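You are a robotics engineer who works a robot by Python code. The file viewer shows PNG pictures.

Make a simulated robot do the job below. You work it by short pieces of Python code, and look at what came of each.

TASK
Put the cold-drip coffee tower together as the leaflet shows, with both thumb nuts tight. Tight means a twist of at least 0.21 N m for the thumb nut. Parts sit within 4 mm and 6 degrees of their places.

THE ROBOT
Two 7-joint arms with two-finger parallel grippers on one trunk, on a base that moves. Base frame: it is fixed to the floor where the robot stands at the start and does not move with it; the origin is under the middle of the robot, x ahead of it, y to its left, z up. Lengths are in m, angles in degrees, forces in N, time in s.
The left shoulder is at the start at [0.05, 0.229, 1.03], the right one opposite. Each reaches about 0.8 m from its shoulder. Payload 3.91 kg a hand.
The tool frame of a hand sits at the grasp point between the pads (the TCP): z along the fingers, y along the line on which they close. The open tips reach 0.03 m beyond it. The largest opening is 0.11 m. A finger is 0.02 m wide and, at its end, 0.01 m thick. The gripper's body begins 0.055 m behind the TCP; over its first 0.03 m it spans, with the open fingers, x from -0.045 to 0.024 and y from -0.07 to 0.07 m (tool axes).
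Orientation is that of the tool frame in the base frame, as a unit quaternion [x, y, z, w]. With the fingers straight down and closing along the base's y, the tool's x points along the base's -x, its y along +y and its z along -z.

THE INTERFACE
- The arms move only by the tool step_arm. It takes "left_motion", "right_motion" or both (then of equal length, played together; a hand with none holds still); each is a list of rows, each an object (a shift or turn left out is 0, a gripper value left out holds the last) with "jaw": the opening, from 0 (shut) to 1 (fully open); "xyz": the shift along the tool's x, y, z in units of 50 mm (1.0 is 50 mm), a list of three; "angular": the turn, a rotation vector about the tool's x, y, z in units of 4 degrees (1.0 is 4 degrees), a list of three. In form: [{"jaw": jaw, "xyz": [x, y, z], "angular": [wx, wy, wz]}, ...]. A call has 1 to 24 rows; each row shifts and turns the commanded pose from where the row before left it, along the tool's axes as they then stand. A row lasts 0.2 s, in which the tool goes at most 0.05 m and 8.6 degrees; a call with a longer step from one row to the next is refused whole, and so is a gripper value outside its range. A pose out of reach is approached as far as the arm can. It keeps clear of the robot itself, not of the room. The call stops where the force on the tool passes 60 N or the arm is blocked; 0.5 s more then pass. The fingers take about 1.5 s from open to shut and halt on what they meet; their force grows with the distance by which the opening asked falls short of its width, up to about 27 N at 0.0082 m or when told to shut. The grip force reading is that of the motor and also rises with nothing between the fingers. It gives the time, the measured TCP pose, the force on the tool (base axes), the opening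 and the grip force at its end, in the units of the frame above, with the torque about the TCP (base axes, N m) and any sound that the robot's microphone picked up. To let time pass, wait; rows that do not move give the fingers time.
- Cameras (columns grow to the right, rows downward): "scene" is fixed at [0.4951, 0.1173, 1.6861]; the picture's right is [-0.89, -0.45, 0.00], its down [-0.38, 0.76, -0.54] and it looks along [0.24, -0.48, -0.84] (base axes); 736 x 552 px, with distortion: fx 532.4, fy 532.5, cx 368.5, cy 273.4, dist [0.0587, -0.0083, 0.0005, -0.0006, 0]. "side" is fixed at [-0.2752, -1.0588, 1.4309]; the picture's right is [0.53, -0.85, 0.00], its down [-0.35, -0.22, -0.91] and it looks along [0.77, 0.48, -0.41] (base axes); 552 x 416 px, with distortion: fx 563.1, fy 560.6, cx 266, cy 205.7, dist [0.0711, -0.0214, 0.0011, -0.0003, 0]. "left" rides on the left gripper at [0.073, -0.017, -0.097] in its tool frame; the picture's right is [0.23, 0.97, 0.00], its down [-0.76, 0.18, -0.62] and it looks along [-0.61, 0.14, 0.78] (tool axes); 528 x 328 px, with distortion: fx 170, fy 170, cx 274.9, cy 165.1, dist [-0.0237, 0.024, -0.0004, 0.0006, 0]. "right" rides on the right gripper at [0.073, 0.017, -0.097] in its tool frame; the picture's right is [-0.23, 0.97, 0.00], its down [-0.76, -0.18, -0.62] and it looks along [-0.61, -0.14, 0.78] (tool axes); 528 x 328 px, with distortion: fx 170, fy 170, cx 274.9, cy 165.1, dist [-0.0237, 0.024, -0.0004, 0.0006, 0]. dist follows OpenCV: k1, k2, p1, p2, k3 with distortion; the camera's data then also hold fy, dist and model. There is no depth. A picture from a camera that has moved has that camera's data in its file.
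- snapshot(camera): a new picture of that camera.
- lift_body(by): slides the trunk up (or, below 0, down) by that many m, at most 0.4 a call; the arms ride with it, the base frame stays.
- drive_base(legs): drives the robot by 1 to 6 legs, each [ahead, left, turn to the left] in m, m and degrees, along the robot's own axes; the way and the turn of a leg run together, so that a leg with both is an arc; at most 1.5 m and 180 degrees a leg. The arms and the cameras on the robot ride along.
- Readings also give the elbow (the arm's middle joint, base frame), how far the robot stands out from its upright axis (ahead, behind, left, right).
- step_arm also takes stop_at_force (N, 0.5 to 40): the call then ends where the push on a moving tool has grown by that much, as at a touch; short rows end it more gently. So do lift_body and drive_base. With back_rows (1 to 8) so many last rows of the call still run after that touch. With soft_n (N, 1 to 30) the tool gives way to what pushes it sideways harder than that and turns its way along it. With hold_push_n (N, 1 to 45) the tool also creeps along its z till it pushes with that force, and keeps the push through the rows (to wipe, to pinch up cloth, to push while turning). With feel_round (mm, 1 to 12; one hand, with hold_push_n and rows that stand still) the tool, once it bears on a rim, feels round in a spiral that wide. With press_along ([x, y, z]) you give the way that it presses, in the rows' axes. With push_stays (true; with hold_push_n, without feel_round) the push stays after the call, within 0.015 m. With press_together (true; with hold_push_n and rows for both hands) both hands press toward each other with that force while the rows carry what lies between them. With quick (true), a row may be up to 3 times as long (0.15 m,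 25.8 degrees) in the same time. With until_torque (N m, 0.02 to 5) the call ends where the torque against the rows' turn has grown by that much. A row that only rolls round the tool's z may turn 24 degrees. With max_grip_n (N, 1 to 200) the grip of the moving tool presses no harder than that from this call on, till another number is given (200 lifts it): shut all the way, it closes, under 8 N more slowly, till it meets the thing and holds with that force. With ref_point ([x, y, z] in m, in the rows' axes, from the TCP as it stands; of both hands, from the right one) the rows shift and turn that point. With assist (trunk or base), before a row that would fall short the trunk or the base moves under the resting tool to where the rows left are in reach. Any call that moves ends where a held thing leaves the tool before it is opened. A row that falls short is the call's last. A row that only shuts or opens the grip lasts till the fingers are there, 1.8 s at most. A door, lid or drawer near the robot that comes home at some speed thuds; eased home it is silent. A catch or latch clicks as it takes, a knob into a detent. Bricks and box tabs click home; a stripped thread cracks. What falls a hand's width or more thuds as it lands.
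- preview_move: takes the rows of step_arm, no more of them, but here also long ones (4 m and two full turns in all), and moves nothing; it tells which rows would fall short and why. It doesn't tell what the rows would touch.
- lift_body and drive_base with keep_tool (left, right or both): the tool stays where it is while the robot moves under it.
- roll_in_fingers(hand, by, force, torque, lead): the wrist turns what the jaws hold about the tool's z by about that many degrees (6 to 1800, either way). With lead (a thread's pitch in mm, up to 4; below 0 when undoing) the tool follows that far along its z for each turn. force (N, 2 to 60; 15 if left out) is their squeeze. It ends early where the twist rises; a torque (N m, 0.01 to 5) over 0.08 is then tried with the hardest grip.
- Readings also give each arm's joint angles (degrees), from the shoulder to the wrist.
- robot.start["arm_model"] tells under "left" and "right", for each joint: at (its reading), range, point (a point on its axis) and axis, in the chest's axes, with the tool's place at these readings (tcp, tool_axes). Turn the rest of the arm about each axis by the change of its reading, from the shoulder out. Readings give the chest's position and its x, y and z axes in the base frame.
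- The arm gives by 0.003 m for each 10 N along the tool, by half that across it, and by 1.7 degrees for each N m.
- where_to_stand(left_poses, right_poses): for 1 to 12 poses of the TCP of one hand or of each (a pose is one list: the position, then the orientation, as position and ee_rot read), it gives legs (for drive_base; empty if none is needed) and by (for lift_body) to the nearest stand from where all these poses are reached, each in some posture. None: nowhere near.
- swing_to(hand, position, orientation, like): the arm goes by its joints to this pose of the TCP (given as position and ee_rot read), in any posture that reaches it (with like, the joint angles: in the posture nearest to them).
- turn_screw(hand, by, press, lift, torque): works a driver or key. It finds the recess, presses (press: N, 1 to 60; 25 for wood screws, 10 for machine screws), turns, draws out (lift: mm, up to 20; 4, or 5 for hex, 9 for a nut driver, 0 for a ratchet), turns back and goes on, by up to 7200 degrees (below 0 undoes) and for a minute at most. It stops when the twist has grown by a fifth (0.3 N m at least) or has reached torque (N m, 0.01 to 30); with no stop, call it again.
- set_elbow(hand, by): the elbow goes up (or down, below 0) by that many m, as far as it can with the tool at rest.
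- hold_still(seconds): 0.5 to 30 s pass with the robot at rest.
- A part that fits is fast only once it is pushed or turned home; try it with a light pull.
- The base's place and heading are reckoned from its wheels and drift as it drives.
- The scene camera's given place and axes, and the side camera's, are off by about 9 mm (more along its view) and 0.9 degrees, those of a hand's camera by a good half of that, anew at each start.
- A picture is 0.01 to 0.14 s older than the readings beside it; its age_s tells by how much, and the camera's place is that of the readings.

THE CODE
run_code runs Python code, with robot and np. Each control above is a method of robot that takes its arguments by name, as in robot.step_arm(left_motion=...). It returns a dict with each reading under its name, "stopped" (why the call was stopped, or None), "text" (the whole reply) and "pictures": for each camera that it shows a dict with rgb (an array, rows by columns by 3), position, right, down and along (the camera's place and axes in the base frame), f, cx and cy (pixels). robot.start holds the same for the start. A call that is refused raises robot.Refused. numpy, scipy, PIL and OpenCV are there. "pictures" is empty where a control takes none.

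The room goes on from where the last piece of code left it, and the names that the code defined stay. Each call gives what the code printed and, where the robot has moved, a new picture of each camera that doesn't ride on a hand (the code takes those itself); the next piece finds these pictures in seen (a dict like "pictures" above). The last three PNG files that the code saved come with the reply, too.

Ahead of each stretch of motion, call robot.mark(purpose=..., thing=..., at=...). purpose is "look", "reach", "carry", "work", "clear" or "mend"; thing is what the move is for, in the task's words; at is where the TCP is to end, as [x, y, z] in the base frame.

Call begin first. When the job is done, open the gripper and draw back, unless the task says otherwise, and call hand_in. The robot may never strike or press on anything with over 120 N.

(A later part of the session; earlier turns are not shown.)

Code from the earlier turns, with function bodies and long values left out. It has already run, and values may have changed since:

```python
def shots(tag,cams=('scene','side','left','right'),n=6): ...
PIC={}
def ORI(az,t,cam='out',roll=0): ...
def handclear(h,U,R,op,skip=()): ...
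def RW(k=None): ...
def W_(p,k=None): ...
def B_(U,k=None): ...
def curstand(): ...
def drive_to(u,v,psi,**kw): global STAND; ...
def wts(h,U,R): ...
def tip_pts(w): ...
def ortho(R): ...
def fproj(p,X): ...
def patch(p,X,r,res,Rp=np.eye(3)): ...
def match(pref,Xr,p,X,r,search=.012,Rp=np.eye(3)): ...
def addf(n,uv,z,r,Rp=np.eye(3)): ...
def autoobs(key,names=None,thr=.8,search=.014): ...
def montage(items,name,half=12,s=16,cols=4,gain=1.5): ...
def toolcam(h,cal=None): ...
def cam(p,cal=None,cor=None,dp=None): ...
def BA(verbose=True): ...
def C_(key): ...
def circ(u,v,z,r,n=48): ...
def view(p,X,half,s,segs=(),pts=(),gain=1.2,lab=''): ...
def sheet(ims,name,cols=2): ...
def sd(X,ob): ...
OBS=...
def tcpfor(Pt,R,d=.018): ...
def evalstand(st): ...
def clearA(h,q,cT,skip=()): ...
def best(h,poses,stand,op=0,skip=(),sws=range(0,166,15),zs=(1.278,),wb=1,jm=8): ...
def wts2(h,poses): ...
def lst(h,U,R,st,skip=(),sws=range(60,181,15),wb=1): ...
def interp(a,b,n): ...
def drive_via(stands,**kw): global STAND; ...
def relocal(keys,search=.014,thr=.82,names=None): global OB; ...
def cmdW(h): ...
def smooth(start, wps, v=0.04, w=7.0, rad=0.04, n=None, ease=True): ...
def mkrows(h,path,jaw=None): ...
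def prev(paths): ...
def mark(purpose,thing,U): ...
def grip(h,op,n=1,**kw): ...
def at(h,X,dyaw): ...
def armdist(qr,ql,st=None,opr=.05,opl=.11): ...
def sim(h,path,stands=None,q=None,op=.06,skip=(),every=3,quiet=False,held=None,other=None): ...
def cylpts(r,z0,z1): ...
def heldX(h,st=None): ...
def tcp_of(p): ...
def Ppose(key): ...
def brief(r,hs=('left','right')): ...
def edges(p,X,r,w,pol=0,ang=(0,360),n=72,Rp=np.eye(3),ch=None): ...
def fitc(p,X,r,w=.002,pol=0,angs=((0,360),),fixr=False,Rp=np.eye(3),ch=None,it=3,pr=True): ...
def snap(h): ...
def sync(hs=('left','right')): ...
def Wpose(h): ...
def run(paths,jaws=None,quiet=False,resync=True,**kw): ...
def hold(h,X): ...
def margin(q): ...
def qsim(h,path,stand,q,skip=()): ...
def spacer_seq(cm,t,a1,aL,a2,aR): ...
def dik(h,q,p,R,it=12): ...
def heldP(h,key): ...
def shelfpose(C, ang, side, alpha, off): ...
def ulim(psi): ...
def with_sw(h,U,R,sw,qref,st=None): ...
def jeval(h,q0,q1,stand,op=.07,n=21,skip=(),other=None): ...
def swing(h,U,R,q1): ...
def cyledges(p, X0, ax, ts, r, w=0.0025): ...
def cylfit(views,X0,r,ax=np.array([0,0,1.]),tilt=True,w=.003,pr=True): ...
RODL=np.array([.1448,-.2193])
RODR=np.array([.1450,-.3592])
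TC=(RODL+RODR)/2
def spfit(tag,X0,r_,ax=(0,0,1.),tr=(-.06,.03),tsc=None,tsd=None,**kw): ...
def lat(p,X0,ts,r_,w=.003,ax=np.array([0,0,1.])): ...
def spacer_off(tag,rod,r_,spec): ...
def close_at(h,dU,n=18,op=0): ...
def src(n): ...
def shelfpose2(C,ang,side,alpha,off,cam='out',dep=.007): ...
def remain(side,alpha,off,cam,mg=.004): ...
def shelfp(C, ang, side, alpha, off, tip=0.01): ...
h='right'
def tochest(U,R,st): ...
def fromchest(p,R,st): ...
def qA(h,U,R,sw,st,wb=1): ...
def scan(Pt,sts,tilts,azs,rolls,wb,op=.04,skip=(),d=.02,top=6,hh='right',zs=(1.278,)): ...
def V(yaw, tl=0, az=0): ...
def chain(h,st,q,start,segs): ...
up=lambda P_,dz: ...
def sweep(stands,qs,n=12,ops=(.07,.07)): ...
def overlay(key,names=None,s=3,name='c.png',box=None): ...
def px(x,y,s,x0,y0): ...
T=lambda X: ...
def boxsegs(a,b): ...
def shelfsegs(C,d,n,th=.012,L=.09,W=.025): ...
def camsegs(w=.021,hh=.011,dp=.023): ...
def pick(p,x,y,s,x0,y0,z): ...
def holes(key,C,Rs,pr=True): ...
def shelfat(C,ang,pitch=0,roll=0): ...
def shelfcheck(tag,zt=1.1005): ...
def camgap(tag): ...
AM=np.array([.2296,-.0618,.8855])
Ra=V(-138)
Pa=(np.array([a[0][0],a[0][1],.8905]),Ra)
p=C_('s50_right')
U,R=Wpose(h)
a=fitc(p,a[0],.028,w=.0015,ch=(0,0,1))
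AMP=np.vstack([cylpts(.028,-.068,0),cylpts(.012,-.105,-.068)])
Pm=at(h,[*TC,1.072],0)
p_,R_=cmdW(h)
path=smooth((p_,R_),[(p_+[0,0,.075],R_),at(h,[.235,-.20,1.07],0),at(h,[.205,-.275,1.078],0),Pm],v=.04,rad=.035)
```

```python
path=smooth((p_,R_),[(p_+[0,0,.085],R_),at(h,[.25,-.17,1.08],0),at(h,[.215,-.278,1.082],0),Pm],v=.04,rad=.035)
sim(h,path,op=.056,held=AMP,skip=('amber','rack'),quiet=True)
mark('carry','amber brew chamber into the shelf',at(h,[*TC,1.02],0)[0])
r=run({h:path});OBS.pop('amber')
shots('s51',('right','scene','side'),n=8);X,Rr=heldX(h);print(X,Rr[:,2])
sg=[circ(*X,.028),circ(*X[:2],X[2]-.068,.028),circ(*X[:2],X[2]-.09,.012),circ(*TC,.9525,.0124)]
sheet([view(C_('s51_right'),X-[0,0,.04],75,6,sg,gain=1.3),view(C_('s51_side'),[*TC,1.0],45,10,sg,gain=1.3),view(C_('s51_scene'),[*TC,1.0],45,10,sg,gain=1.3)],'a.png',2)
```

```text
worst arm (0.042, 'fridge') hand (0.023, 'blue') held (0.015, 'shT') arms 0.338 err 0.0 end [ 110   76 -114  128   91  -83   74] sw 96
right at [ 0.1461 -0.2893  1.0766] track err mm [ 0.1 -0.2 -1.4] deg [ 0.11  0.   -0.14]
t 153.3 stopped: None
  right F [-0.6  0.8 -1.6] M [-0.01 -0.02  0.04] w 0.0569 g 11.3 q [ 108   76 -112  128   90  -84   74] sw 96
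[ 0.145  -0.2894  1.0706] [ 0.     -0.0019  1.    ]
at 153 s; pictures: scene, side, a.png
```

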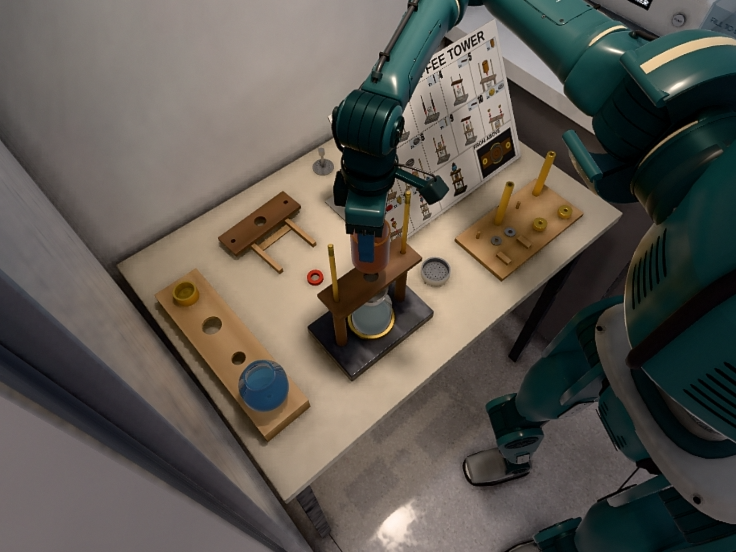

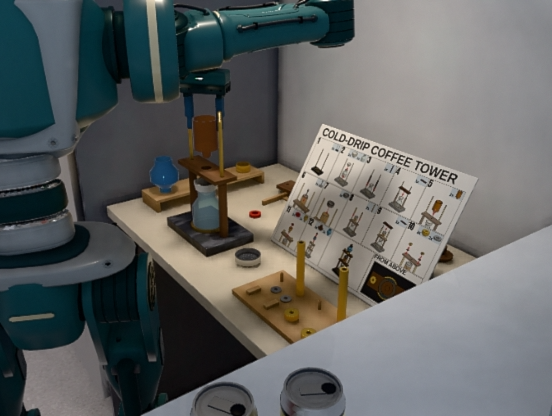

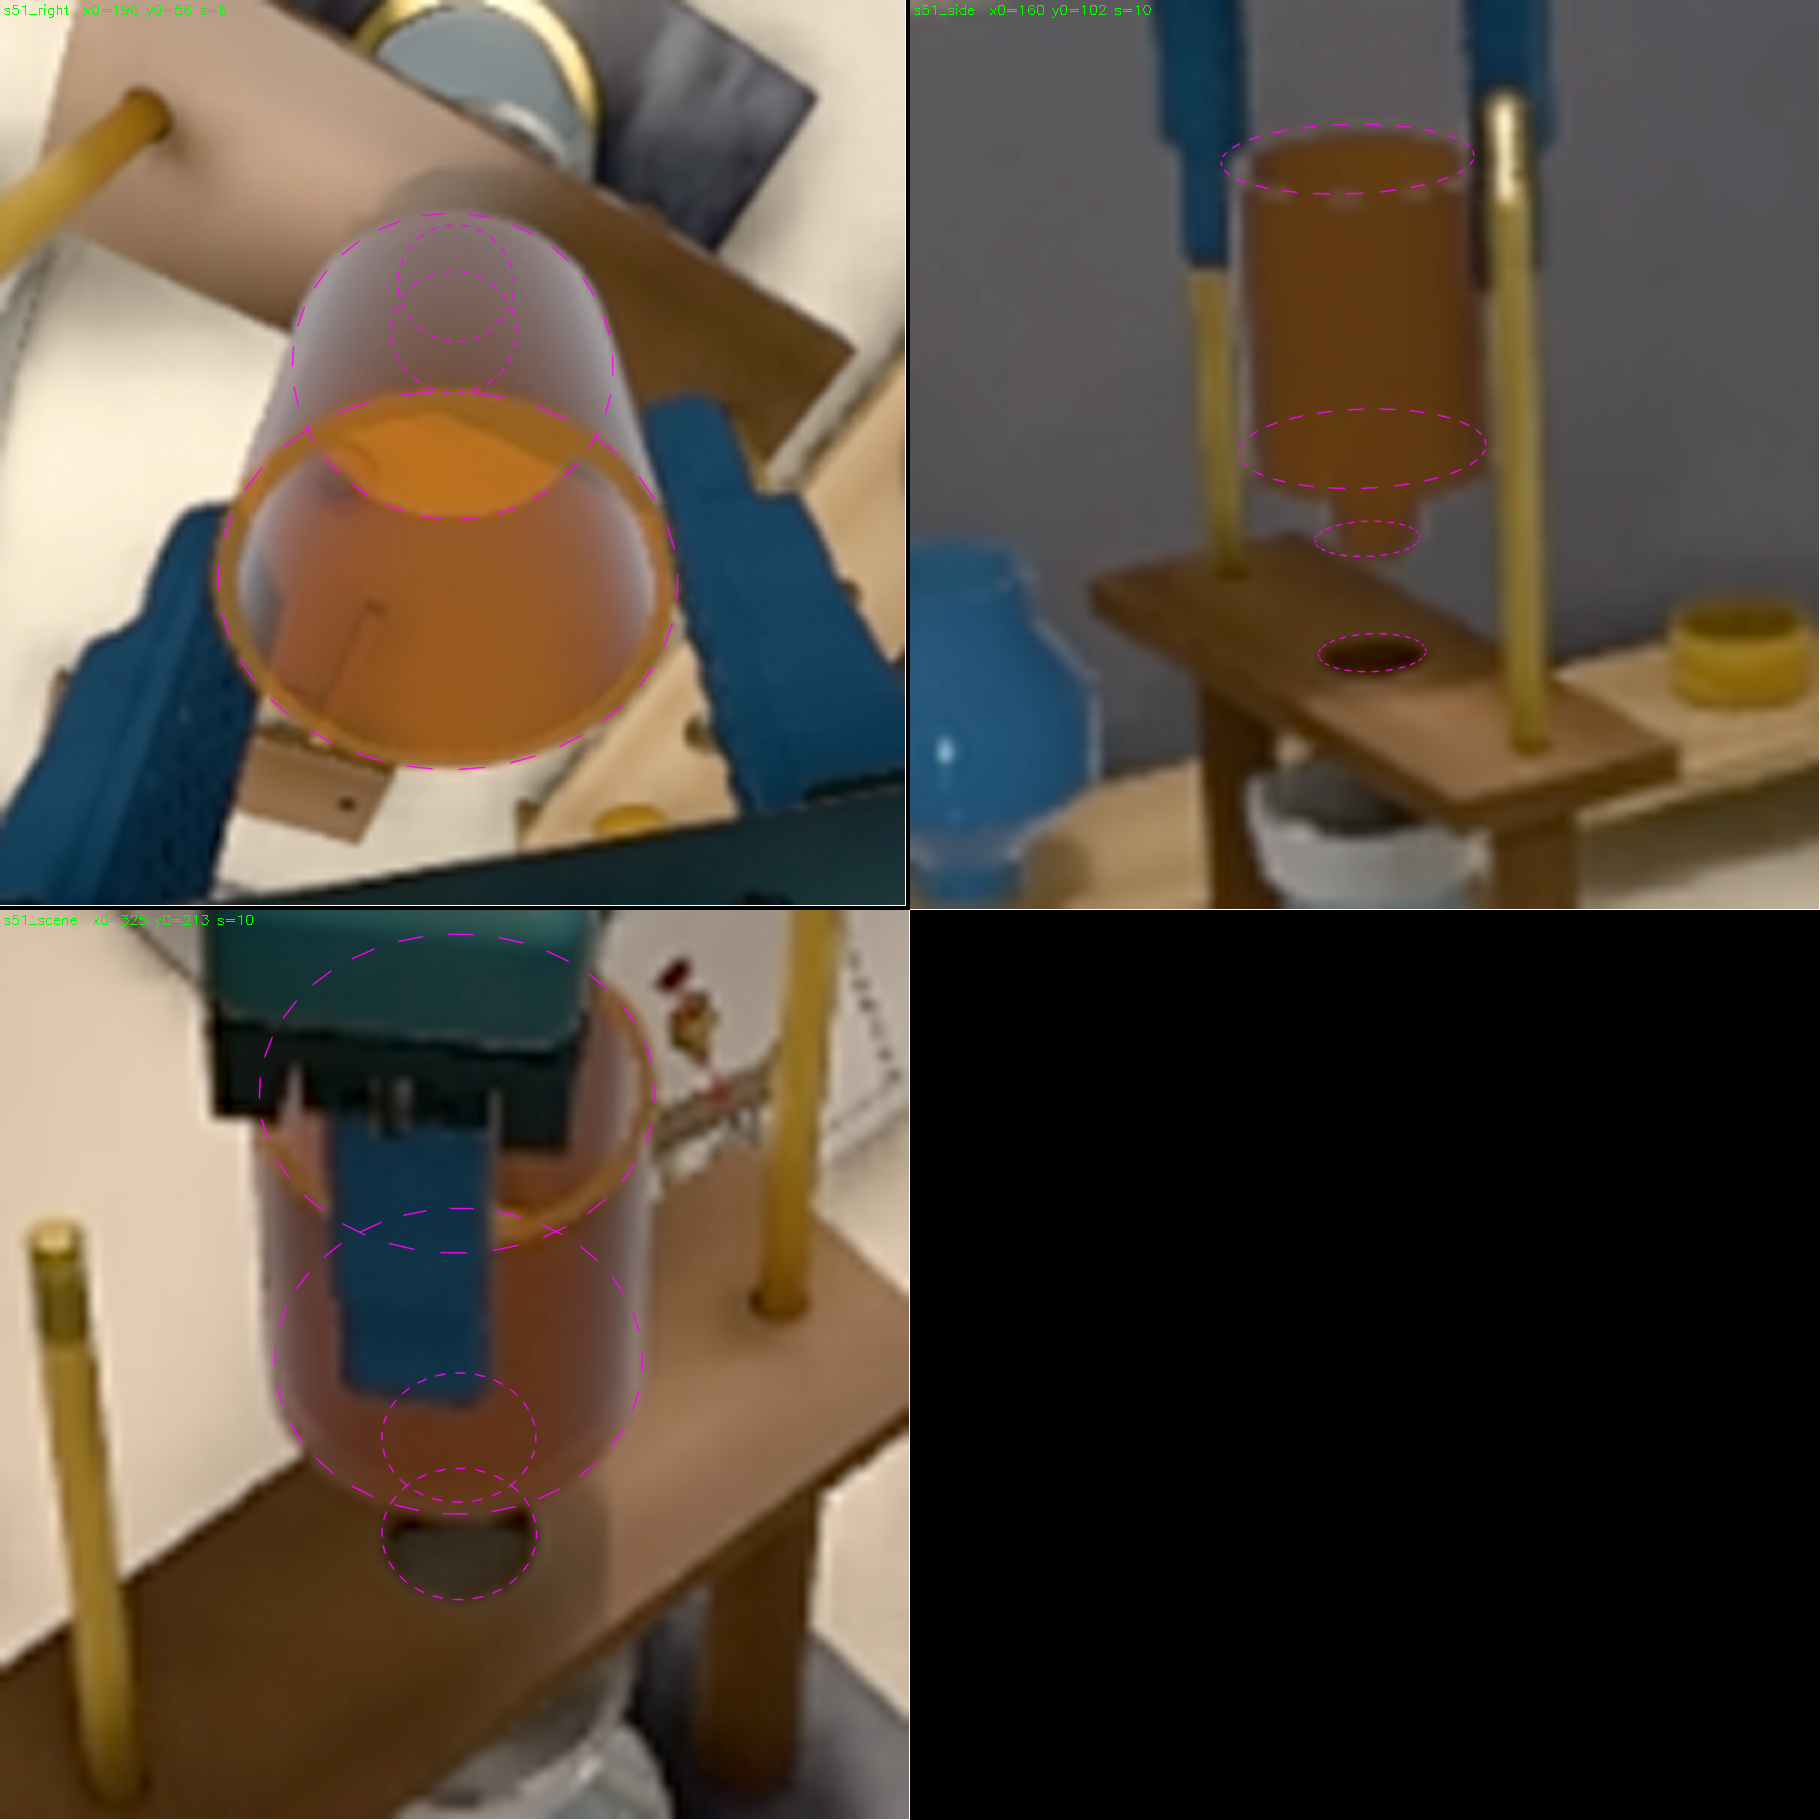

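```python
s=C_('s51_side');q=C_('s51_scene');p=C_('s51_right')
print('side spout',lat(s,np.array([*TC,X[2]-.082]),np.linspace(-.005,.003,6),.0105,.003))
print('side body',lat(s,np.array([*TC,X[2]-.05]),np.linspace(-.015,.015,6),.028,.004))
print('scene body',lat(q,np.array([*TC,X[2]-.04]),np.linspace(-.025,.02,8),.028,.003))
fitc(C_('s48_scene'),[*TC,.9525],.0124,w=.002);fitc(C_('s48_side'),[*TC,.9525],.0124,w=.003,angs=((-60,0),(120,180)),fixr=True)
for c in(s,q,p):
  for rd in(RODL,RODR): print(c['cam'],lat(c,np.array([*rd,1.0]),np.linspace(-.035,0,6),.004))
```

```text
side spout {'n': array([ 0.8777, -0.4792]), 'a': np.float64(0.002305326839025697), 'b': np.float64(0.016850250268410347), 'med': 0.0022708529559531403, 'r': 0.009977455425675685, 'k': 6, 'sd': 4.671247257156518e-05}
side body {'n': array([ 0.8776, -0.4794]), 'a': np.float64(0.002628266807888681), 'b': np.float64(0.02150686288047055), 'med': 0.002569422948368547, 'r': 0.02685126534595335, 'k': 6, 'sd': 3.6608824274779765e-05}
scene body {'n': array([-0.642 , -0.7667]), 'a': np.float64(-0.0004987596048743538), 'b': np.float64(0.01788644939160366), 'med': -0.0005078027340330738, 'r': 0.028807846929856565, 'k': 8, 'sd': 0.00013402313854695013}
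   fit s48 scene [ 0.1447 -0.289   0.9525] r 0.0124 mad mm 0.09 72
   fit s48 side [ 0.1435 -0.2926  0.9525] r 0.0124 mad mm 0.45 24
side {'n': array([ 0.8904, -0.4552]), 'a': np.float64(0.0007498016351702766), 'b': np.float64(0.020897451650338204), 'med': 0.0005768208715878506, 'r': 0.004626411615893189, 'k': 6, 'sd': 0.00014582594125605626}
side {'n': array([ 0.8645, -0.5027]), 'a': np.float64(8.774388188135158e-05), 'b': np.float64(0.00263466088509115), 'med': 5.0347376316462866e-05, 'r': 0.00397858968921883, 'k': 6, 'sd': 7.387504241626253e-05}
scene {'n': array([-0.5364, -0.844 ]), 'a': np.float64(0.0004419395890045832), 'b': np.float64(0.034326933821202756), 'med': -0.000404791584431302, 'r': 0.003770082289906168, 'k': 6, 'sd': 6.200671236072258e-05}
scene {'n': array([-0.7205, -0.6935]), 'a': np.float64(-0.0012262812847002441), 'b': np.float64(-0.02707495142302276), 'med': -0.0005922465735641865, 'r': 0.004048865153920667, 'k': 6, 'sd': 8.261221722626148e-05}
right {'n': array([ 0.8466, -0.5322]), 'a': np.float64(-0.0017442226250239433), 'b': np.float64(-0.006655064709548936), 'med': -0.0013557544706984661, 'r': 0.003229057120776255, 'k': 6, 'sd': 0.0003958391322565956}
right {'n': array([-0.4863, -0.8738]), 'a': np.float64(-0.0013908363139384546), 'b': np.float64(-0.013943052545805204), 'med': -0.0009892170339398905, 'r': 0.003929759203708623, 'k': 6, 'sd': 7.247725935272586e-05}
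at 153 s; pictures: none, as the robot has not moved
```

```python
p_,R_=cmdW(h);d=np.array([-.0011,.001,0])
r=run({h:[(p_+d*.6+[0,0,-.008],R_),(p_+d+[0,0,-.017],R_)]+[(p_+d+[0,0,-.017-.005*i],R_) for i in range(1,9)]},stop_at_force=3)
shots('s52',('right','scene','side'),n=8);X,Rr=heldX(h);print(X,Rr[:,2])
sg=[circ(*X,.028),circ(*X[:2],X[2]-.068,.028),circ(*TC,.9525,.028)]
sheet([view(C_('s52_side'),[*TC,.98],45,10,sg,gain=1.3),view(C_('s52_scene'),[*TC,.98],45,10,sg,gain=1.3)],'a.png',2)
```

```text
right at [ 0.1457 -0.2878  1.0282] track err mm [0.7 0.5 8.7] deg [-0.01 -0.15  0.17]
t 156.1 stopped: stopped in row 10 (right hand): the force on the tool changed by as much as was asked; the commanded pose now lies on the row's line, as far along as the tool got
  right F [-0.5 -0.   1.2] M [-0.01 -0.06  0.02] w 0.0569 g 10.2 q [ 104   74 -118  127   84  -76   75] sw 100
  > stopped in row 10 (right hand): the force on the tool changed by as much as was asked; the commanded pose now lies on the row's line, as far along as the tool got
[ 0.1447 -0.2879  1.0222] [-0.0026 -0.0017  1.    ]
at 156 s; pictures: scene, side, a.png
```

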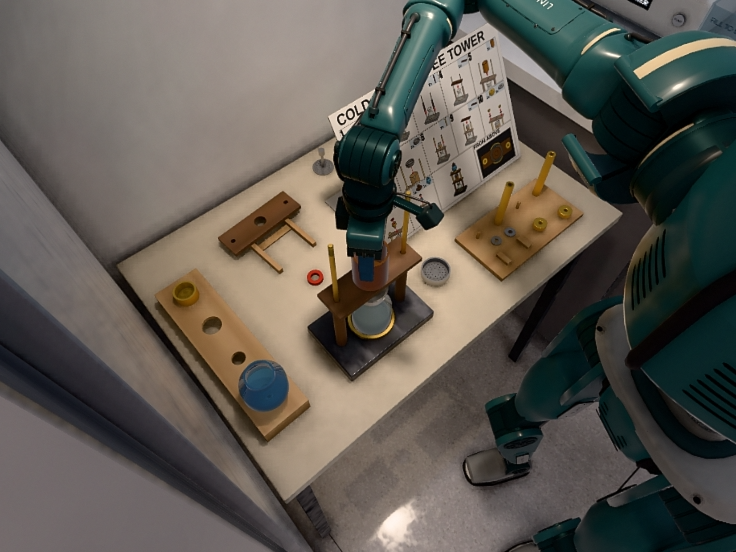

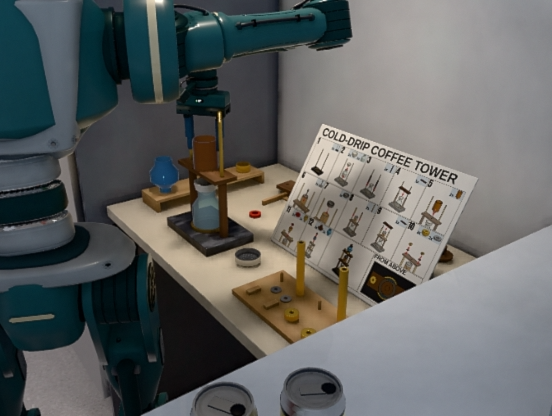

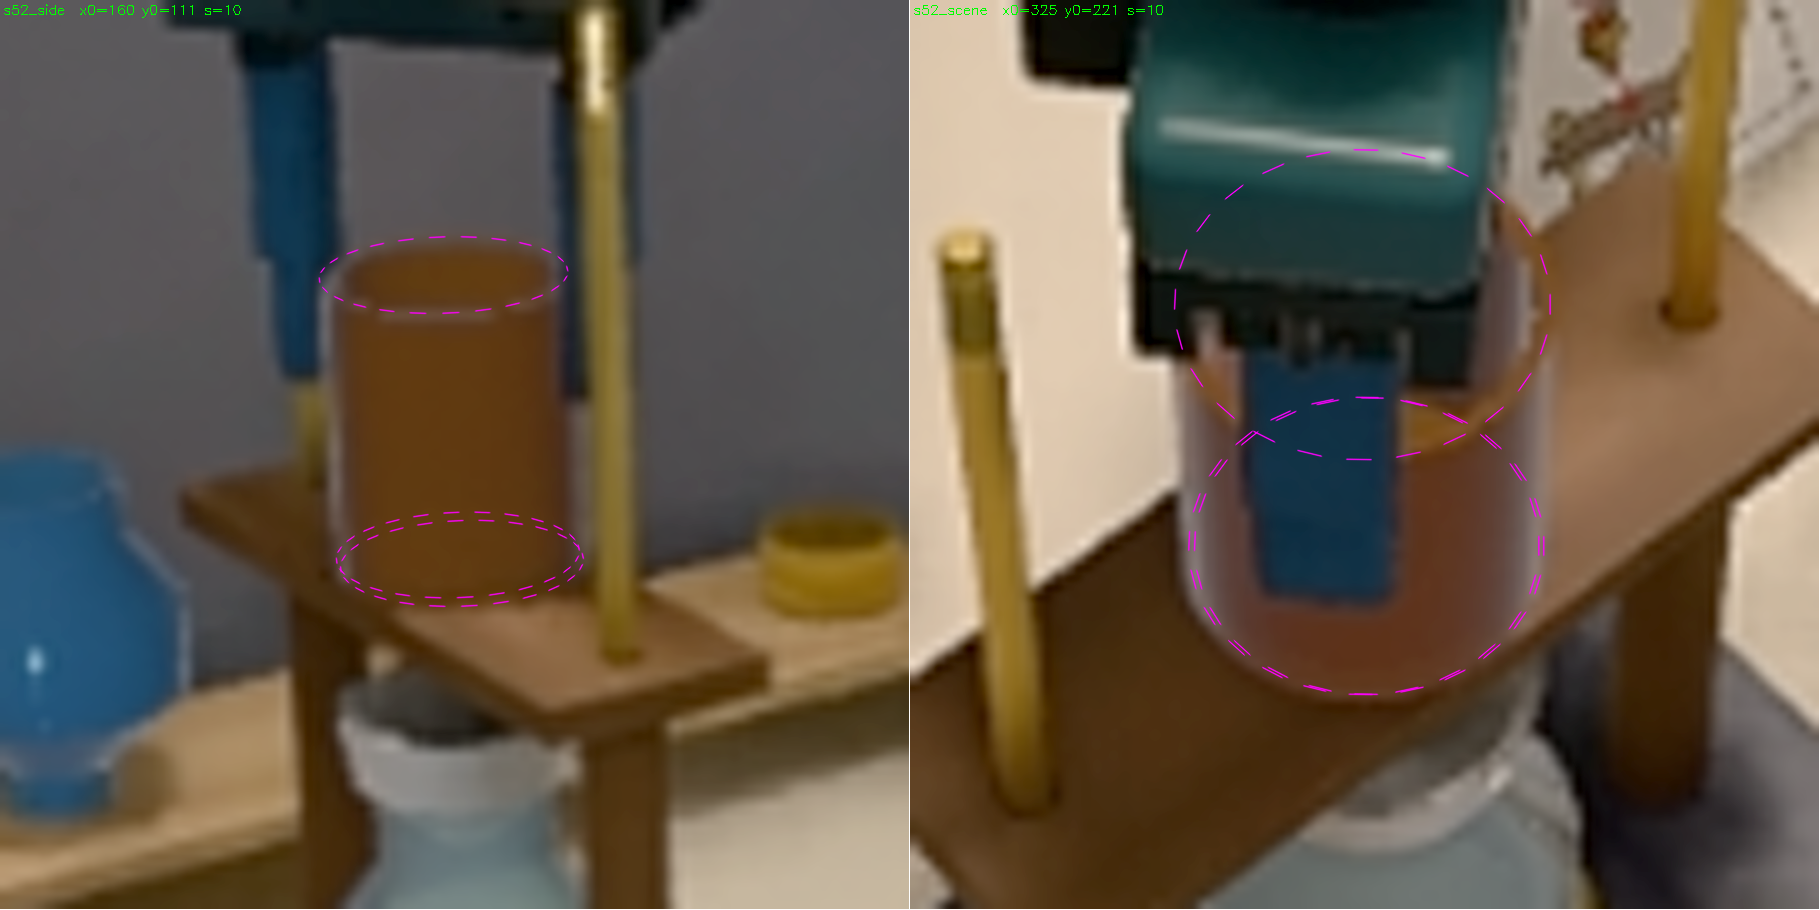

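```python
FI=np.array([.5178,-.4627,.782])
ims=[]
for k in PIC:
    if PIC[k]['cam'] in('left','right'):
        p=C_(k);d=FI+[0,0,.03]-p['position']
        if d@p['along']>0:
            uv=fproj(p,FI+[0,0,.03])[0]
            if 10<uv[0]<518 and 10<uv[1]<318 and np.linalg.norm(d)<.52: print(k,np.linalg.norm(d).round(2),uv.round())
sg=[circ(*FI,.024),circ(*FI[:2],.837,.008)]
sheet([view(C_('s36_scene'),FI+[0,0,.03],22,16,sg,gain=1.2),view(C_('s37_right'),FI+[0,0,.03],22,16,sg,gain=1.)],'a.png',2)
print(OBS['leaflet']);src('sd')
```

```text
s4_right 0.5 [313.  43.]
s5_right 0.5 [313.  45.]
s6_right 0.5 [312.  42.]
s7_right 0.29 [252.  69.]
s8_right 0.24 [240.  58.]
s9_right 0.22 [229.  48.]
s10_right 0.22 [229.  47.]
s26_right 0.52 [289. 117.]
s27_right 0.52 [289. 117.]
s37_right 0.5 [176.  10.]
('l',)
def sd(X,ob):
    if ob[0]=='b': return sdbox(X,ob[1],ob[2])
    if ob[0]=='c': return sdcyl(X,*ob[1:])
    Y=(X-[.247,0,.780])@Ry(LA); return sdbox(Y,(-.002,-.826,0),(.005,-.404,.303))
at 156 s; pictures: a.png
```

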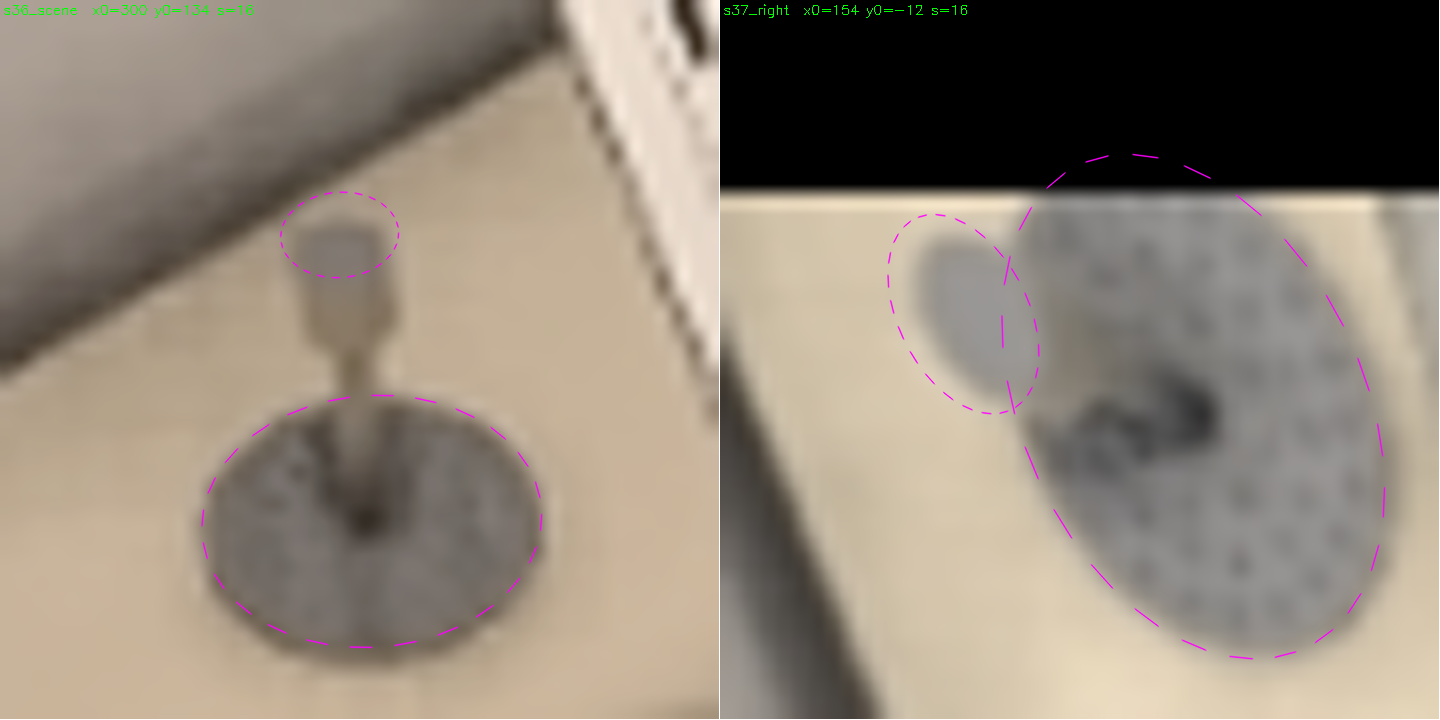

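```python
KN=np.array([.5175,-.4625,.835]);cs=curstand();print(np.round(cs,3))
def fpose(yaw,tl,K=KN,dep=.012): R=ORI(yaw-180,tl,'in');return (tcpfor(K-[0,0,dep],R,.03),R)
for st in [cs,(cs[0],cs[1],cs[2],1.22),(cs[0]+.005,cs[1],71,cs[3]),(cs[0]+.012,cs[1]+.02,76,cs[3])]:
  print(np.round(st,3))
  for yaw in(145,160,180):
    for tl in(2,6,10):
      Pf=fpose(yaw,tl);print('  ',yaw,tl,handclear(h,*Pf,.03,('filter','table'))[0],best(h,[Pf],st,skip=('filter',),wb=-1,sws=range(120,181,5),zs=(st[3],),jm=5))
```

```text
[-0.276 -0.468 64.548  1.276]
[-0.276 -0.468 64.548  1.276]
   145 2 (0.014, 'wall') (-1,)
   145 6 (0.019, 'wall') (0.022, 'leaflet', np.float64(1.276), 155, [[70, 62, -139, 31, 145, -49, 55]])
   145 10 (0.024, 'wall') (0.018, 'leaflet', np.float64(1.276), 150, [[74, 64, -138, 38, 131, -45, 64]])
   160 2 (0.017, 'wall') (-1,)
   160 6 (0.023, 'wall') (0.022, 'leaflet', np.float64(1.276), 155, [[72, 63, -141, 34, 145, -47, 39]])
   160 10 (0.029, 'leaflet') (0.017, 'leaflet', np.float64(1.276), 145, [[72, 68, -132, 42, 126, -43, 51]])
   180 2 (0.019, 'wall') (-1,)
   180 6 (0.028, 'wall') (0.022, 'leaflet', np.float64(1.276), 155, [[73, 65, -141, 35, 148, -45, 17]])
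   180 10 (0.027, 'leaflet') (0.016, 'leaflet', np.float64(1.276), 145, [[73, 70, -132, 44, 129, -40, 28]])
[-0.276 -0.468 64.548  1.22 ]
   145 2 (0.014, 'wall') (0.021, 'leaflet', 1.22, 135, [[78, 71, -126, 38, 126, -58, 58]])
   145 6 (0.019, 'wall') (0.021, 'leaflet', 1.22, 140, [[88, 71, -140, 45, 126, -53, 64]])
   145 10 (0.024, 'wall') (0.014, 'leaflet', 1.22, 135, [[89, 73, -137, 50, 113, -51, 73]])
   160 2 (0.017, 'wall') (0.022, 'wall', 1.22, 140, [[82, 70, -135, 39, 132, -56, 42]])
   160 6 (0.023, 'wall') (0.018, 'leaflet', 1.22, 135, [[86, 74, -133, 47, 121, -52, 50]])
   160 10 (0.029, 'leaflet') (0.013, 'leaflet', 1.22, 135, [[92, 75, -140, 53, 113, -48, 58]])
   180 2 (0.019, 'wall') (0.023, 'wall', 1.22, 140, [[83, 71, -135, 39, 133, -56, 22]])
   180 6 (0.028, 'wall') (0.018, 'leaflet', 1.22, 135, [[87, 75, -134, 48, 122, -51, 29]])
   180 10 (0.027, 'leaflet') (0.01, 'leaflet', 1.22, 130, [[87, 78, -130, 55, 111, -47, 37]])
[-0.271 -0.468 71.     1.276]
   145 2 (0.014, 'wall') (0.024, 'wall', np.float64(1.276), 155, [[61, 72, -130, 32, 149, -51, 49]])
   145 6 (0.019, 'wall') (0.028, 'leaflet', np.float64(1.276), 155, [[70, 73, -138, 40, 142, -45, 56]])
   145 10 (0.024, 'wall') (0.023, 'leaflet', np.float64(1.276), 150, [[73, 75, -136, 46, 128, -42, 66]])
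   160 2 (0.017, 'wall') (0.025, 'wall', np.float64(1.276), 155, [[62, 72, -130, 33, 149, -51, 33]])
   160 6 (0.023, 'wall') (0.027, 'leaflet', np.float64(1.276), 155, [[72, 74, -139, 42, 143, -43, 40]])
   160 10 (0.029, 'leaflet') (0.02, 'leaflet', np.float64(1.276), 150, [[75, 77, -138, 49, 129, -38, 50]])
   180 2 (0.019, 'wall') (0.026, 'wall', np.float64(1.276), 160, [[65, 71, -138, 33, 156, -49, 11]])
   180 6 (0.028, 'wall') (0.027, 'leaflet', np.float64(1.276), 155, [[72, 76, -140, 43, 146, -41, 18]])
   180 10 (0.027, 'leaflet') (0.019, 'leaflet', np.float64(1.276), 150, [[75, 79, -138, 50, 133, -35, 26]])
[-0.264 -0.448 76.     1.276]
   145 2 (0.014, 'wall') (0.025, 'wall', np.float64(1.276), 160, [[54, 81, -126, 39, 153, -47, 45]])
   145 6 (0.019, 'wall') (0.032, 'leaflet', np.float64(1.276), 160, [[69, 82, -141, 46, 147, -41, 52]])
   145 10 (0.024, 'wall') (0.025, 'leaflet', np.float64(1.276), 150, [[54, 86, -117, 51, 126, -39, 65]])
   160 2 (0.017, 'wall') (0.026, 'wall', np.float64(1.276), 160, [[54, 81, -126, 39, 154, -46, 29]])
   160 6 (0.023, 'wall') (0.031, 'leaflet', np.float64(1.276), 155, [[58, 85, -125, 47, 142, -40, 38]])
   160 10 (0.029, 'leaflet') (0.022, 'leaflet', np.float64(1.276), 150, [[48, 87, -111, 53, 127, -36, 49]])
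   180 2 (0.019, 'wall') (0.026, 'wall', np.float64(1.276), 155, [[42, 82, -110, 40, 148, -47, 11]])
   180 6 (0.028, 'wall') (0.03, 'leaflet', np.float64(1.276), 155, [[54, 86, -121, 48, 144, -39, 15]])
   180 10 (0.027, 'leaflet') (0.02, 'leaflet', np.float64(1.276), 150, [[8, 89, -71, 54, 132, -33, 24]])
at 156 s; pictures: none, as the robot has not moved
```

```python
OBS['amberT']=('c',*TC,.028,.95,1.021)
Pf=fpose(165,6);p_,R_=cmdW(h)
path=smooth((p_,R_),[(p_+[0,0,.075],R_),(p_+[.09,0,.09],V(-150)),(np.array([.45,-.37,1.10]),Pf[1]),up(Pf,.17),up(Pf,.045)],v=.04,rad=.04)
qq=sim(h,path,op=.05,every=2,skip=('filter',))
for sw in(None,145,150,155):
    q1=qq if sw is None else with_sw(h,*path[-1],sw,qq)
    if q1 is None: print(sw,None);continue
    print(sw,q1.round(),qsim(h,smooth(path[-1],[Pf],v=.01),cs,q1,('filter',)))
```

```text
1 [ 0.148 -0.288  1.086] [ 111   76 -113  128   92  -85   74] sw 96 err 0.0 (0.202, 'self') (0.031, 'rodL')  0.338
   3 [ 0.212 -0.288  1.114] [ 115   79 -112  118   95  -90   69] sw 92 err 0.0 (0.215, 'leaflet') (0.052, 'rodL')  0.338
   5 [ 0.281 -0.305  1.114] [ 115   83 -112  108   92  -92   68] sw 90 err 0.0 (0.21, 'leaflet') (0.104, 'rodR')  0.338
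   7 [ 0.343 -0.329  1.109] [ 115   86 -112   99   89  -92   70] sw 90 err 0.0 (0.177, 'leaflet') (0.065, 'leaflet')  0.338
   9 [ 0.405 -0.353  1.104] [ 114   85 -113   87   87  -90   71] sw 90 err 0.0 (0.133, 'wall') (0.033, 'leaflet')  0.338
   11 [ 0.463 -0.388  1.085] [ 112   85 -115   74   87  -85   69] sw 94 err 0.0 (0.081, 'wall') (0.048, 'leaflet')  0.338
   13 [ 0.498 -0.439  1.042] [ 107   86 -118   65   90  -77   59] sw 100 err 0.0 (0.047, 'wall') (0.04, 'wall')  0.338
   15 [ 0.514 -0.462  0.977] [  97   82 -124   56  102  -64   52] sw 115 err 0.0 (0.033, 'wall') (0.011, 'leaflet')  0.338
   17 [ 0.514 -0.462  0.911] [  82   75 -125   48  116  -54   46] sw 130 err 0.0 (0.034, 'wall') (0.008, 'leaflet')  0.338
   18 [ 0.514 -0.462  0.898] [  78   74 -125   45  119  -52   45] sw 133 err 0.0 (0.035, 'wall') (0.014, 'leaflet')  0.338
  worst arm (0.033, 'wall') hand (-0.002, 'amberT') held (9, '') arms 0.338 err 0.0 end [  78   74 -125   45  119  -52   45] sw 133
None [  78.   74. -125.   45.  119.  -52.   45.] {'clear': (0.019, 'leaflet'), 'jm': 23, 'err': 0.0, 'step': 2, 'tot': 55, 'm6': 49, 'q': [65, 66, -121, 34, 130, -49, 38]}
145 [  88.   70. -146.   45.  132.  -48.   41.] {'clear': (0.02, 'leaflet'), 'jm': 6, 'err': 0.0, 'step': 5, 'tot': 71, 'm6': 48, 'q': [66, 66, -125, 34, 132, -48, 38]}
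150 None
155 None
at 156 s; pictures: none, as the robot has not moved
```

```python
for yaw in(150,160):
  Pf=fpose(yaw,6)
  path=smooth((p_,R_),[(p_+[0,0,.075],R_),(p_+[.09,0,.09],V(-150)),(np.array([.43,-.32,1.08]),Pf[1]),(np.array([.505,-.385,.97]),Pf[1]),(Pf[0]+[-.002,.03,.055],Pf[1]),up(Pf,.035)],v=.04,rad=.035)
  qq=sim(h,path,op=.05,every=2,skip=('filter','amberT'))
  print(qsim(h,smooth(path[-1],[Pf],v=.01),cs,qq,('filter',)),handclear(h,*Pf,.03,('filter','table')))
```

```text
1 [ 0.147 -0.288  1.087] [ 111   76 -113  128   93  -85   74] sw 96 err 0.0 (0.202, 'self') (0.031, 'rodL')  0.338
   3 [ 0.213 -0.288  1.114] [ 115   79 -112  117   95  -90   69] sw 92 err 0.0 (0.215, 'leaflet') (0.053, 'rodL')  0.338
   5 [ 0.268 -0.293  1.112] [ 114   81 -112  109   93  -91   72] sw 92 err 0.0 (0.213, 'leaflet') (0.101, 'rodR')  0.338
   7 [ 0.311 -0.3    1.103] [ 114   81 -113  102   91  -90   78] sw 93 err 0.0 (0.194, 'leaflet') (0.102, 'leaflet')  0.338
   9 [ 0.354 -0.307  1.095] [ 112   80 -114   94   90  -88   84] sw 94 err 0.0 (0.172, 'leaflet') (0.071, 'leaflet')  0.338
   11 [ 0.398 -0.315  1.086] [ 111   78 -115   84   89  -86   89] sw 96 err 0.0 (0.14, 'wall') (0.054, 'leaflet')  0.338
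   13 [ 0.444 -0.332  1.06 ] [ 107   76 -117   73   91  -81   91] sw 101 err 0.0 (0.097, 'wall') (0.046, 'leaflet')  0.338
   15 [ 0.483 -0.366  1.003] [  98   75 -119   61   97  -71   81] sw 110 err 0.0 (0.06, 'wall') (0.03, 'leaflet')  0.338
   17 [ 0.508 -0.405  0.944] [  86   72 -120   49  107  -62   70] sw 121 err 0.0 (0.036, 'wall') (0.029, 'wall')  0.338
   19 [ 0.514 -0.45   0.895] [  74   71 -119   43  116  -55   61] sw 131 err 0.0 (0.033, 'wall') (0.023, 'wall')  0.338
   20 [ 0.515 -0.461  0.888] [  72   71 -119   42  118  -54   59] sw 133 err 0.0 (0.033, 'wall') (0.022, 'wall')  0.338
  worst arm (0.033, 'wall') hand (0.021, 'rodL') held (9, '') arms 0.338 err 0.0 end [  72   71 -119   42  118  -54   59] sw 133
{'clear': (0.019, 'leaflet'), 'jm': 28, 'err': 0.0, 'step': 2, 'tot': 43, 'm6': 52, 'q': [63, 65, -117, 32, 126, -52, 54]} [(0.022, 'wall'), (0.045, 'leaflet'), (0.088, 'sh2')]
   1 [ 0.147 -0.288  1.089] [ 112   76 -113  128   93  -85   74] sw 96 err 0.0 (0.202, 'self') (0.031, 'rodL')  0.338
   3 [ 0.217 -0.288  1.115] [ 115   79 -112  117   95  -90   69] sw 92 err 0.0 (0.215, 'leaflet') (0.056, 'rodL')  0.338
   5 [ 0.279 -0.295  1.11 ] [ 114   81 -112  107   93  -90   71] sw 92 err 0.0 (0.212, 'leaflet') (0.101, 'rodR')  0.338
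   7 [ 0.332 -0.304  1.099] [ 113   81 -114   98   90  -89   76] sw 93 err 0.0 (0.182, 'leaflet') (0.085, 'leaflet')  0.338
   9 [ 0.385 -0.313  1.089] [ 111   80 -115   87   89  -86   80] sw 95 err 0.0 (0.152, 'wall') (0.057, 'leaflet')  0.338
   11 [ 0.44  -0.329  1.065] [ 107   77 -116   74   90  -81   82] sw 100 err 0.0 (0.102, 'wall') (0.047, 'leaflet')  0.338
   13 [ 0.48  -0.364  1.006] [  99   76 -119   63   96  -71   72] sw 109 err 0.0 (0.063, 'wall') (0.036, 'leaflet')  0.338
   15 [ 0.508 -0.403  0.945] [  87   73 -120   50  106  -61   60] sw 121 err 0.0 (0.038, 'wall') (0.03, 'wall')  0.338
   17 [ 0.514 -0.45   0.895] [  75   72 -120   44  116  -53   51] sw 131 err 0.0 (0.035, 'wall') (0.017, 'leaflet')  0.338
   18 [ 0.515 -0.461  0.888] [  73   72 -119   43  118  -52   49] sw 133 err 0.0 (0.034, 'wall') (0.022, 'leaflet')  0.338
  worst arm (0.034, 'wall') hand (0.017, 'leaflet') held (9, '') arms 0.338 err 0.0 end [  73   72 -119   43  118  -52   49] sw 133
{'clear': (0.019, 'leaflet'), 'jm': 28, 'err': 0.0, 'step': 2, 'tot': 43, 'm6': 50, 'q': [63, 66, -117, 34, 127, -50, 44]} [(0.023, 'wall'), (0.039, 'leaflet'), (0.087, 'sh2')]
at 156 s; pictures: none, as the robot has not moved
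```

```python
mark('clear','amber brew chamber',p_+[0,0,.08])
grip(h,.070)
Pf=fpose(152,6);p_,R_=cmdW(h)
path=smooth((p_,R_),[(p_+[0,0,.075],R_),(p_+[.09,0,.09],V(-150)),(np.array([.43,-.32,1.08]),Pf[1]),(np.array([.503,-.385,.97]),Pf[1]),(Pf[0]+[-.004,.03,.058],Pf[1]),(Pf[0]+[-.002,0,.038],Pf[1])],v=.04,rad=.035)
mark('reach','stem filter',Pf[0])
r=run({h:path},{h:[None,None,.06,.05,.04,.034]})
shots('s53',('right','scene','side'),n=8)
sg=[circ(*FI,.0243),circ(*KN,.0063)]
sheet([view(C_('s53_right'),FI+[0,0,.03],60,7,sg,gain=1.2),view(C_('s53_side'),[.4,-.46,1.04],60,7,gain=1.2)],'a.png',2)
```

```text
t 157.1 stopped: None
  right F [-0.  -0.2 -0.5] M [-0.01 -0.02  0.03] w 0.0698 g 0.0 q [ 104   74 -118  127   84  -76   75] sw 100
right at [ 0.5125 -0.4624  0.8925] track err mm [-0.2 -1.4  1.6] deg [ 0.24  0.15 -0.31]
t 161.7 stopped: None
  right F [-0.3  0.1 -0.7] M [-0.01  0.04  0.  ] w 0.0347 g 0.1 q [  70   73 -114   43  115  -54   59] sw 129
at 162 s; pictures: scene, side, a.png
```

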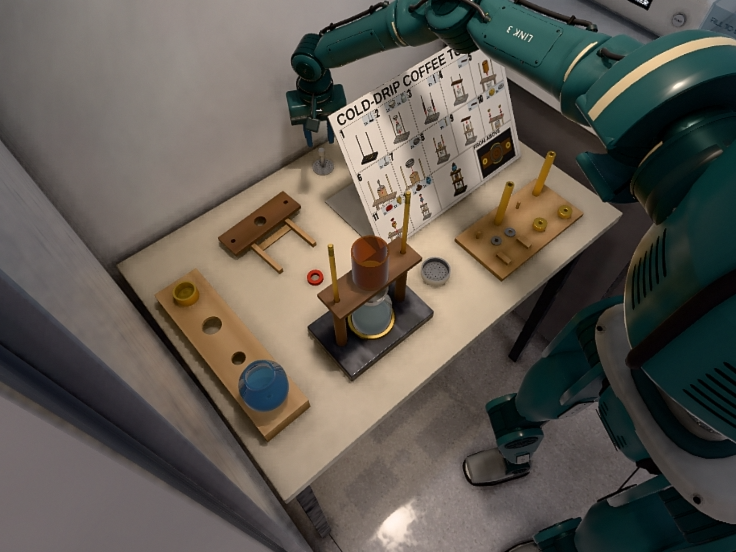

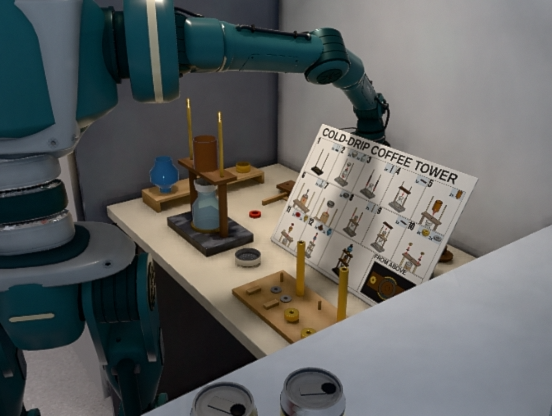

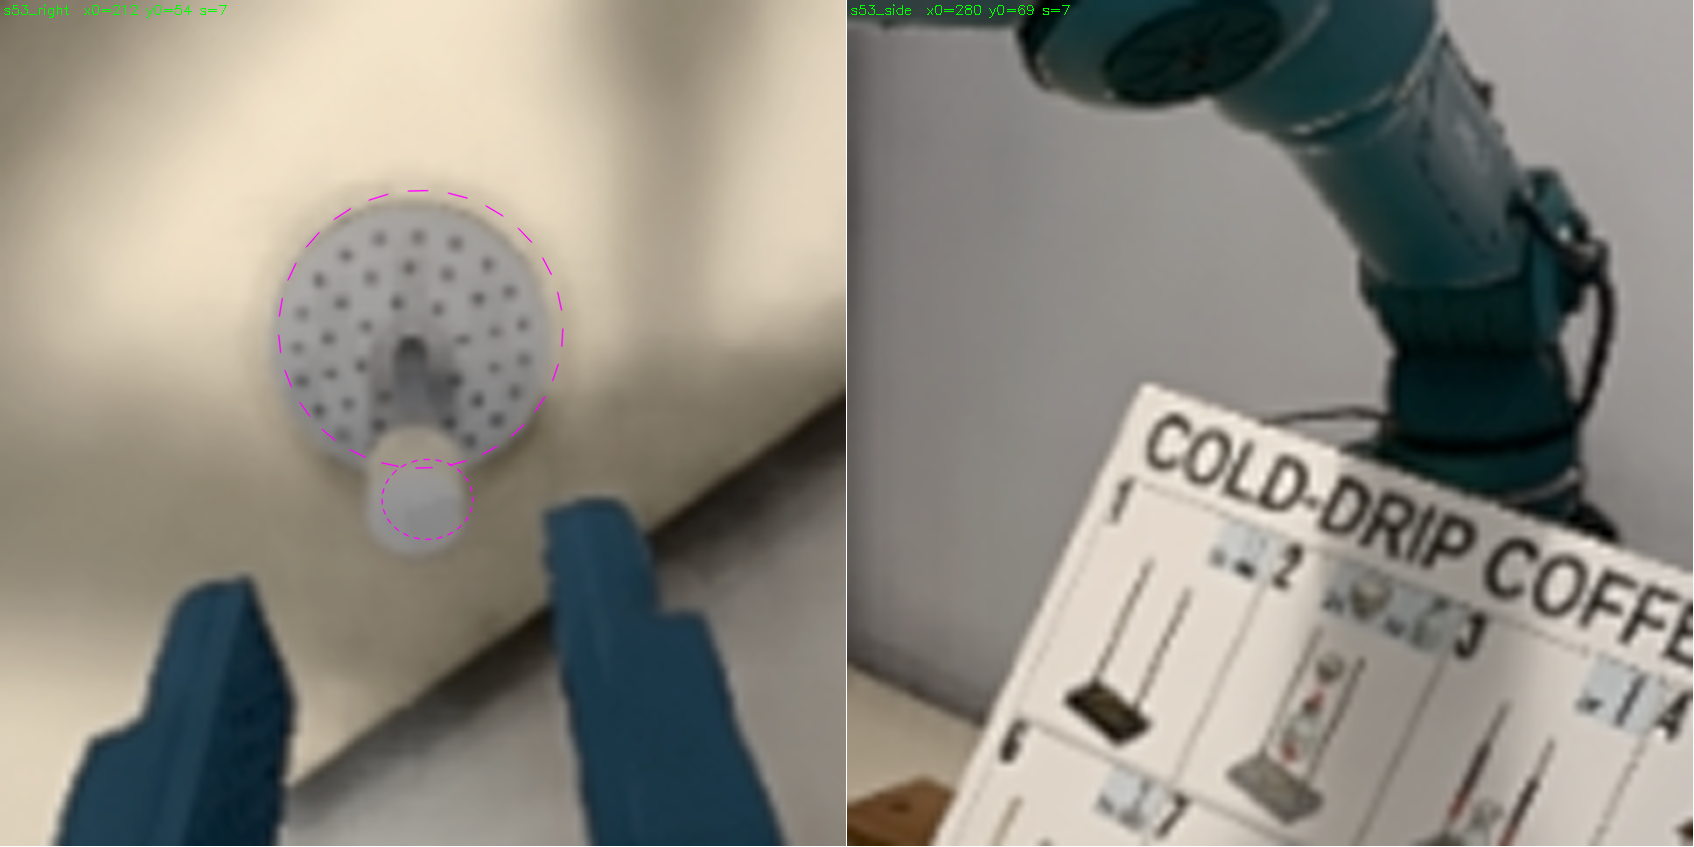

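```python
p=C_('s53_right')
d_=fitc(p,pick(p,411,338,7,212,54,.7825),.024,w=.0015,angs=((60,250),))
for z in(.833,.835,.837): k_=fitc(p,pick(p,417,512,7,212,54,z),.007,w=.0012,angs=((-130,70),))
K=np.array([d_[0][0],d_[0][1],.835]);Pf=fpose(152,6,K,.012)
path=smooth(cmdW(h),[up(Pf,.02),Pf],v=.012,rad=.008)
sim(h,path,op=.034,skip=('filter',),every=2)
```

```text
fit s53 right [ 0.5172 -0.4645  0.7825] r 0.024 mad mm 0.08 38
   fit s53 right [ 0.5188 -0.4658  0.833 ] r 0.0069 mad mm 0.08 40
   fit s53 right [ 0.5179 -0.465   0.835 ] r 0.0068 mad mm 0.08 40
   fit s53 right [ 0.5169 -0.4642  0.837 ] r 0.0067 mad mm 0.08 40
   1 [ 0.514 -0.463  0.876] [  66   70 -114   39  118  -53   56] sw 132 err 0.0 (0.034, 'wall') (0.023, 'wall')  0.338
   3 [ 0.514 -0.463  0.857] [  62   66 -112   33  123  -52   53] sw 135 err 0.0 (0.021, 'leaflet') (0.023, 'wall')  0.338
   4 [ 0.514 -0.463  0.853] [  61   66 -112   32  124  -52   52] sw 136 err 0.0 (0.018, 'leaflet') (0.023, 'wall')  0.338
  worst arm (0.018, 'leaflet') hand (0.023, 'wall') held (9, '') arms 0.338 err 0.0 end [  61   66 -112   32  124  -52   52] sw 136
at 162 s; pictures: none, as the robot has not moved
```

```python
K=np.array([.5173,-.4646,.836]);Pf=fpose(152,6,K,.0115)
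r=run({h:smooth(cmdW(h),[up(Pf,.02),Pf],v=.012,rad=.008)},{h:.028})
shots('s54',('right','side'),n=8);p=C_('s54_right');U,R=Wpose(h)
d_=fitc(p,[*K[:2],.7825],.024,w=.002,angs=((70,240),));k_=fitc(p,K,.0068,w=.0015,angs=((-130,70),));print(R.T@(k_[0]-U),R.T@(k_[0]-[0,0,.007]-U))
sheet([view(p,FI+[0,0,.03],60,7,[circ(*d_[0],.024),circ(*k_[0],.0068)],gain=1.2),view(C_('s54_side'),[.4,-.46,1.04],60,7,gain=1.2)],'a.png',2)
```

```text
right at [ 0.5144 -0.4625  0.8532] track err mm [-0.1  0.6 -1.2] deg [-0.22 -0.1   0.31]
t 163.7 stopped: None
  right F [ 0.3 -0.3  0.3] M [-0.01 -0.04  0.01] w 0.0327 g 0.1 q [  60   66 -111   32  122  -52   52] sw 135
   fit s54 right [ 0.5174 -0.464   0.7825] r 0.0242 mad mm 0.13 34
   fit s54 right [ 0.5172 -0.4636  0.836 ] r 0.0066 mad mm 0.12 40
[-0.0011  0.0004  0.0174] [-0.0003  0.0004  0.0244]
at 164 s; pictures: scene, side, a.png
```

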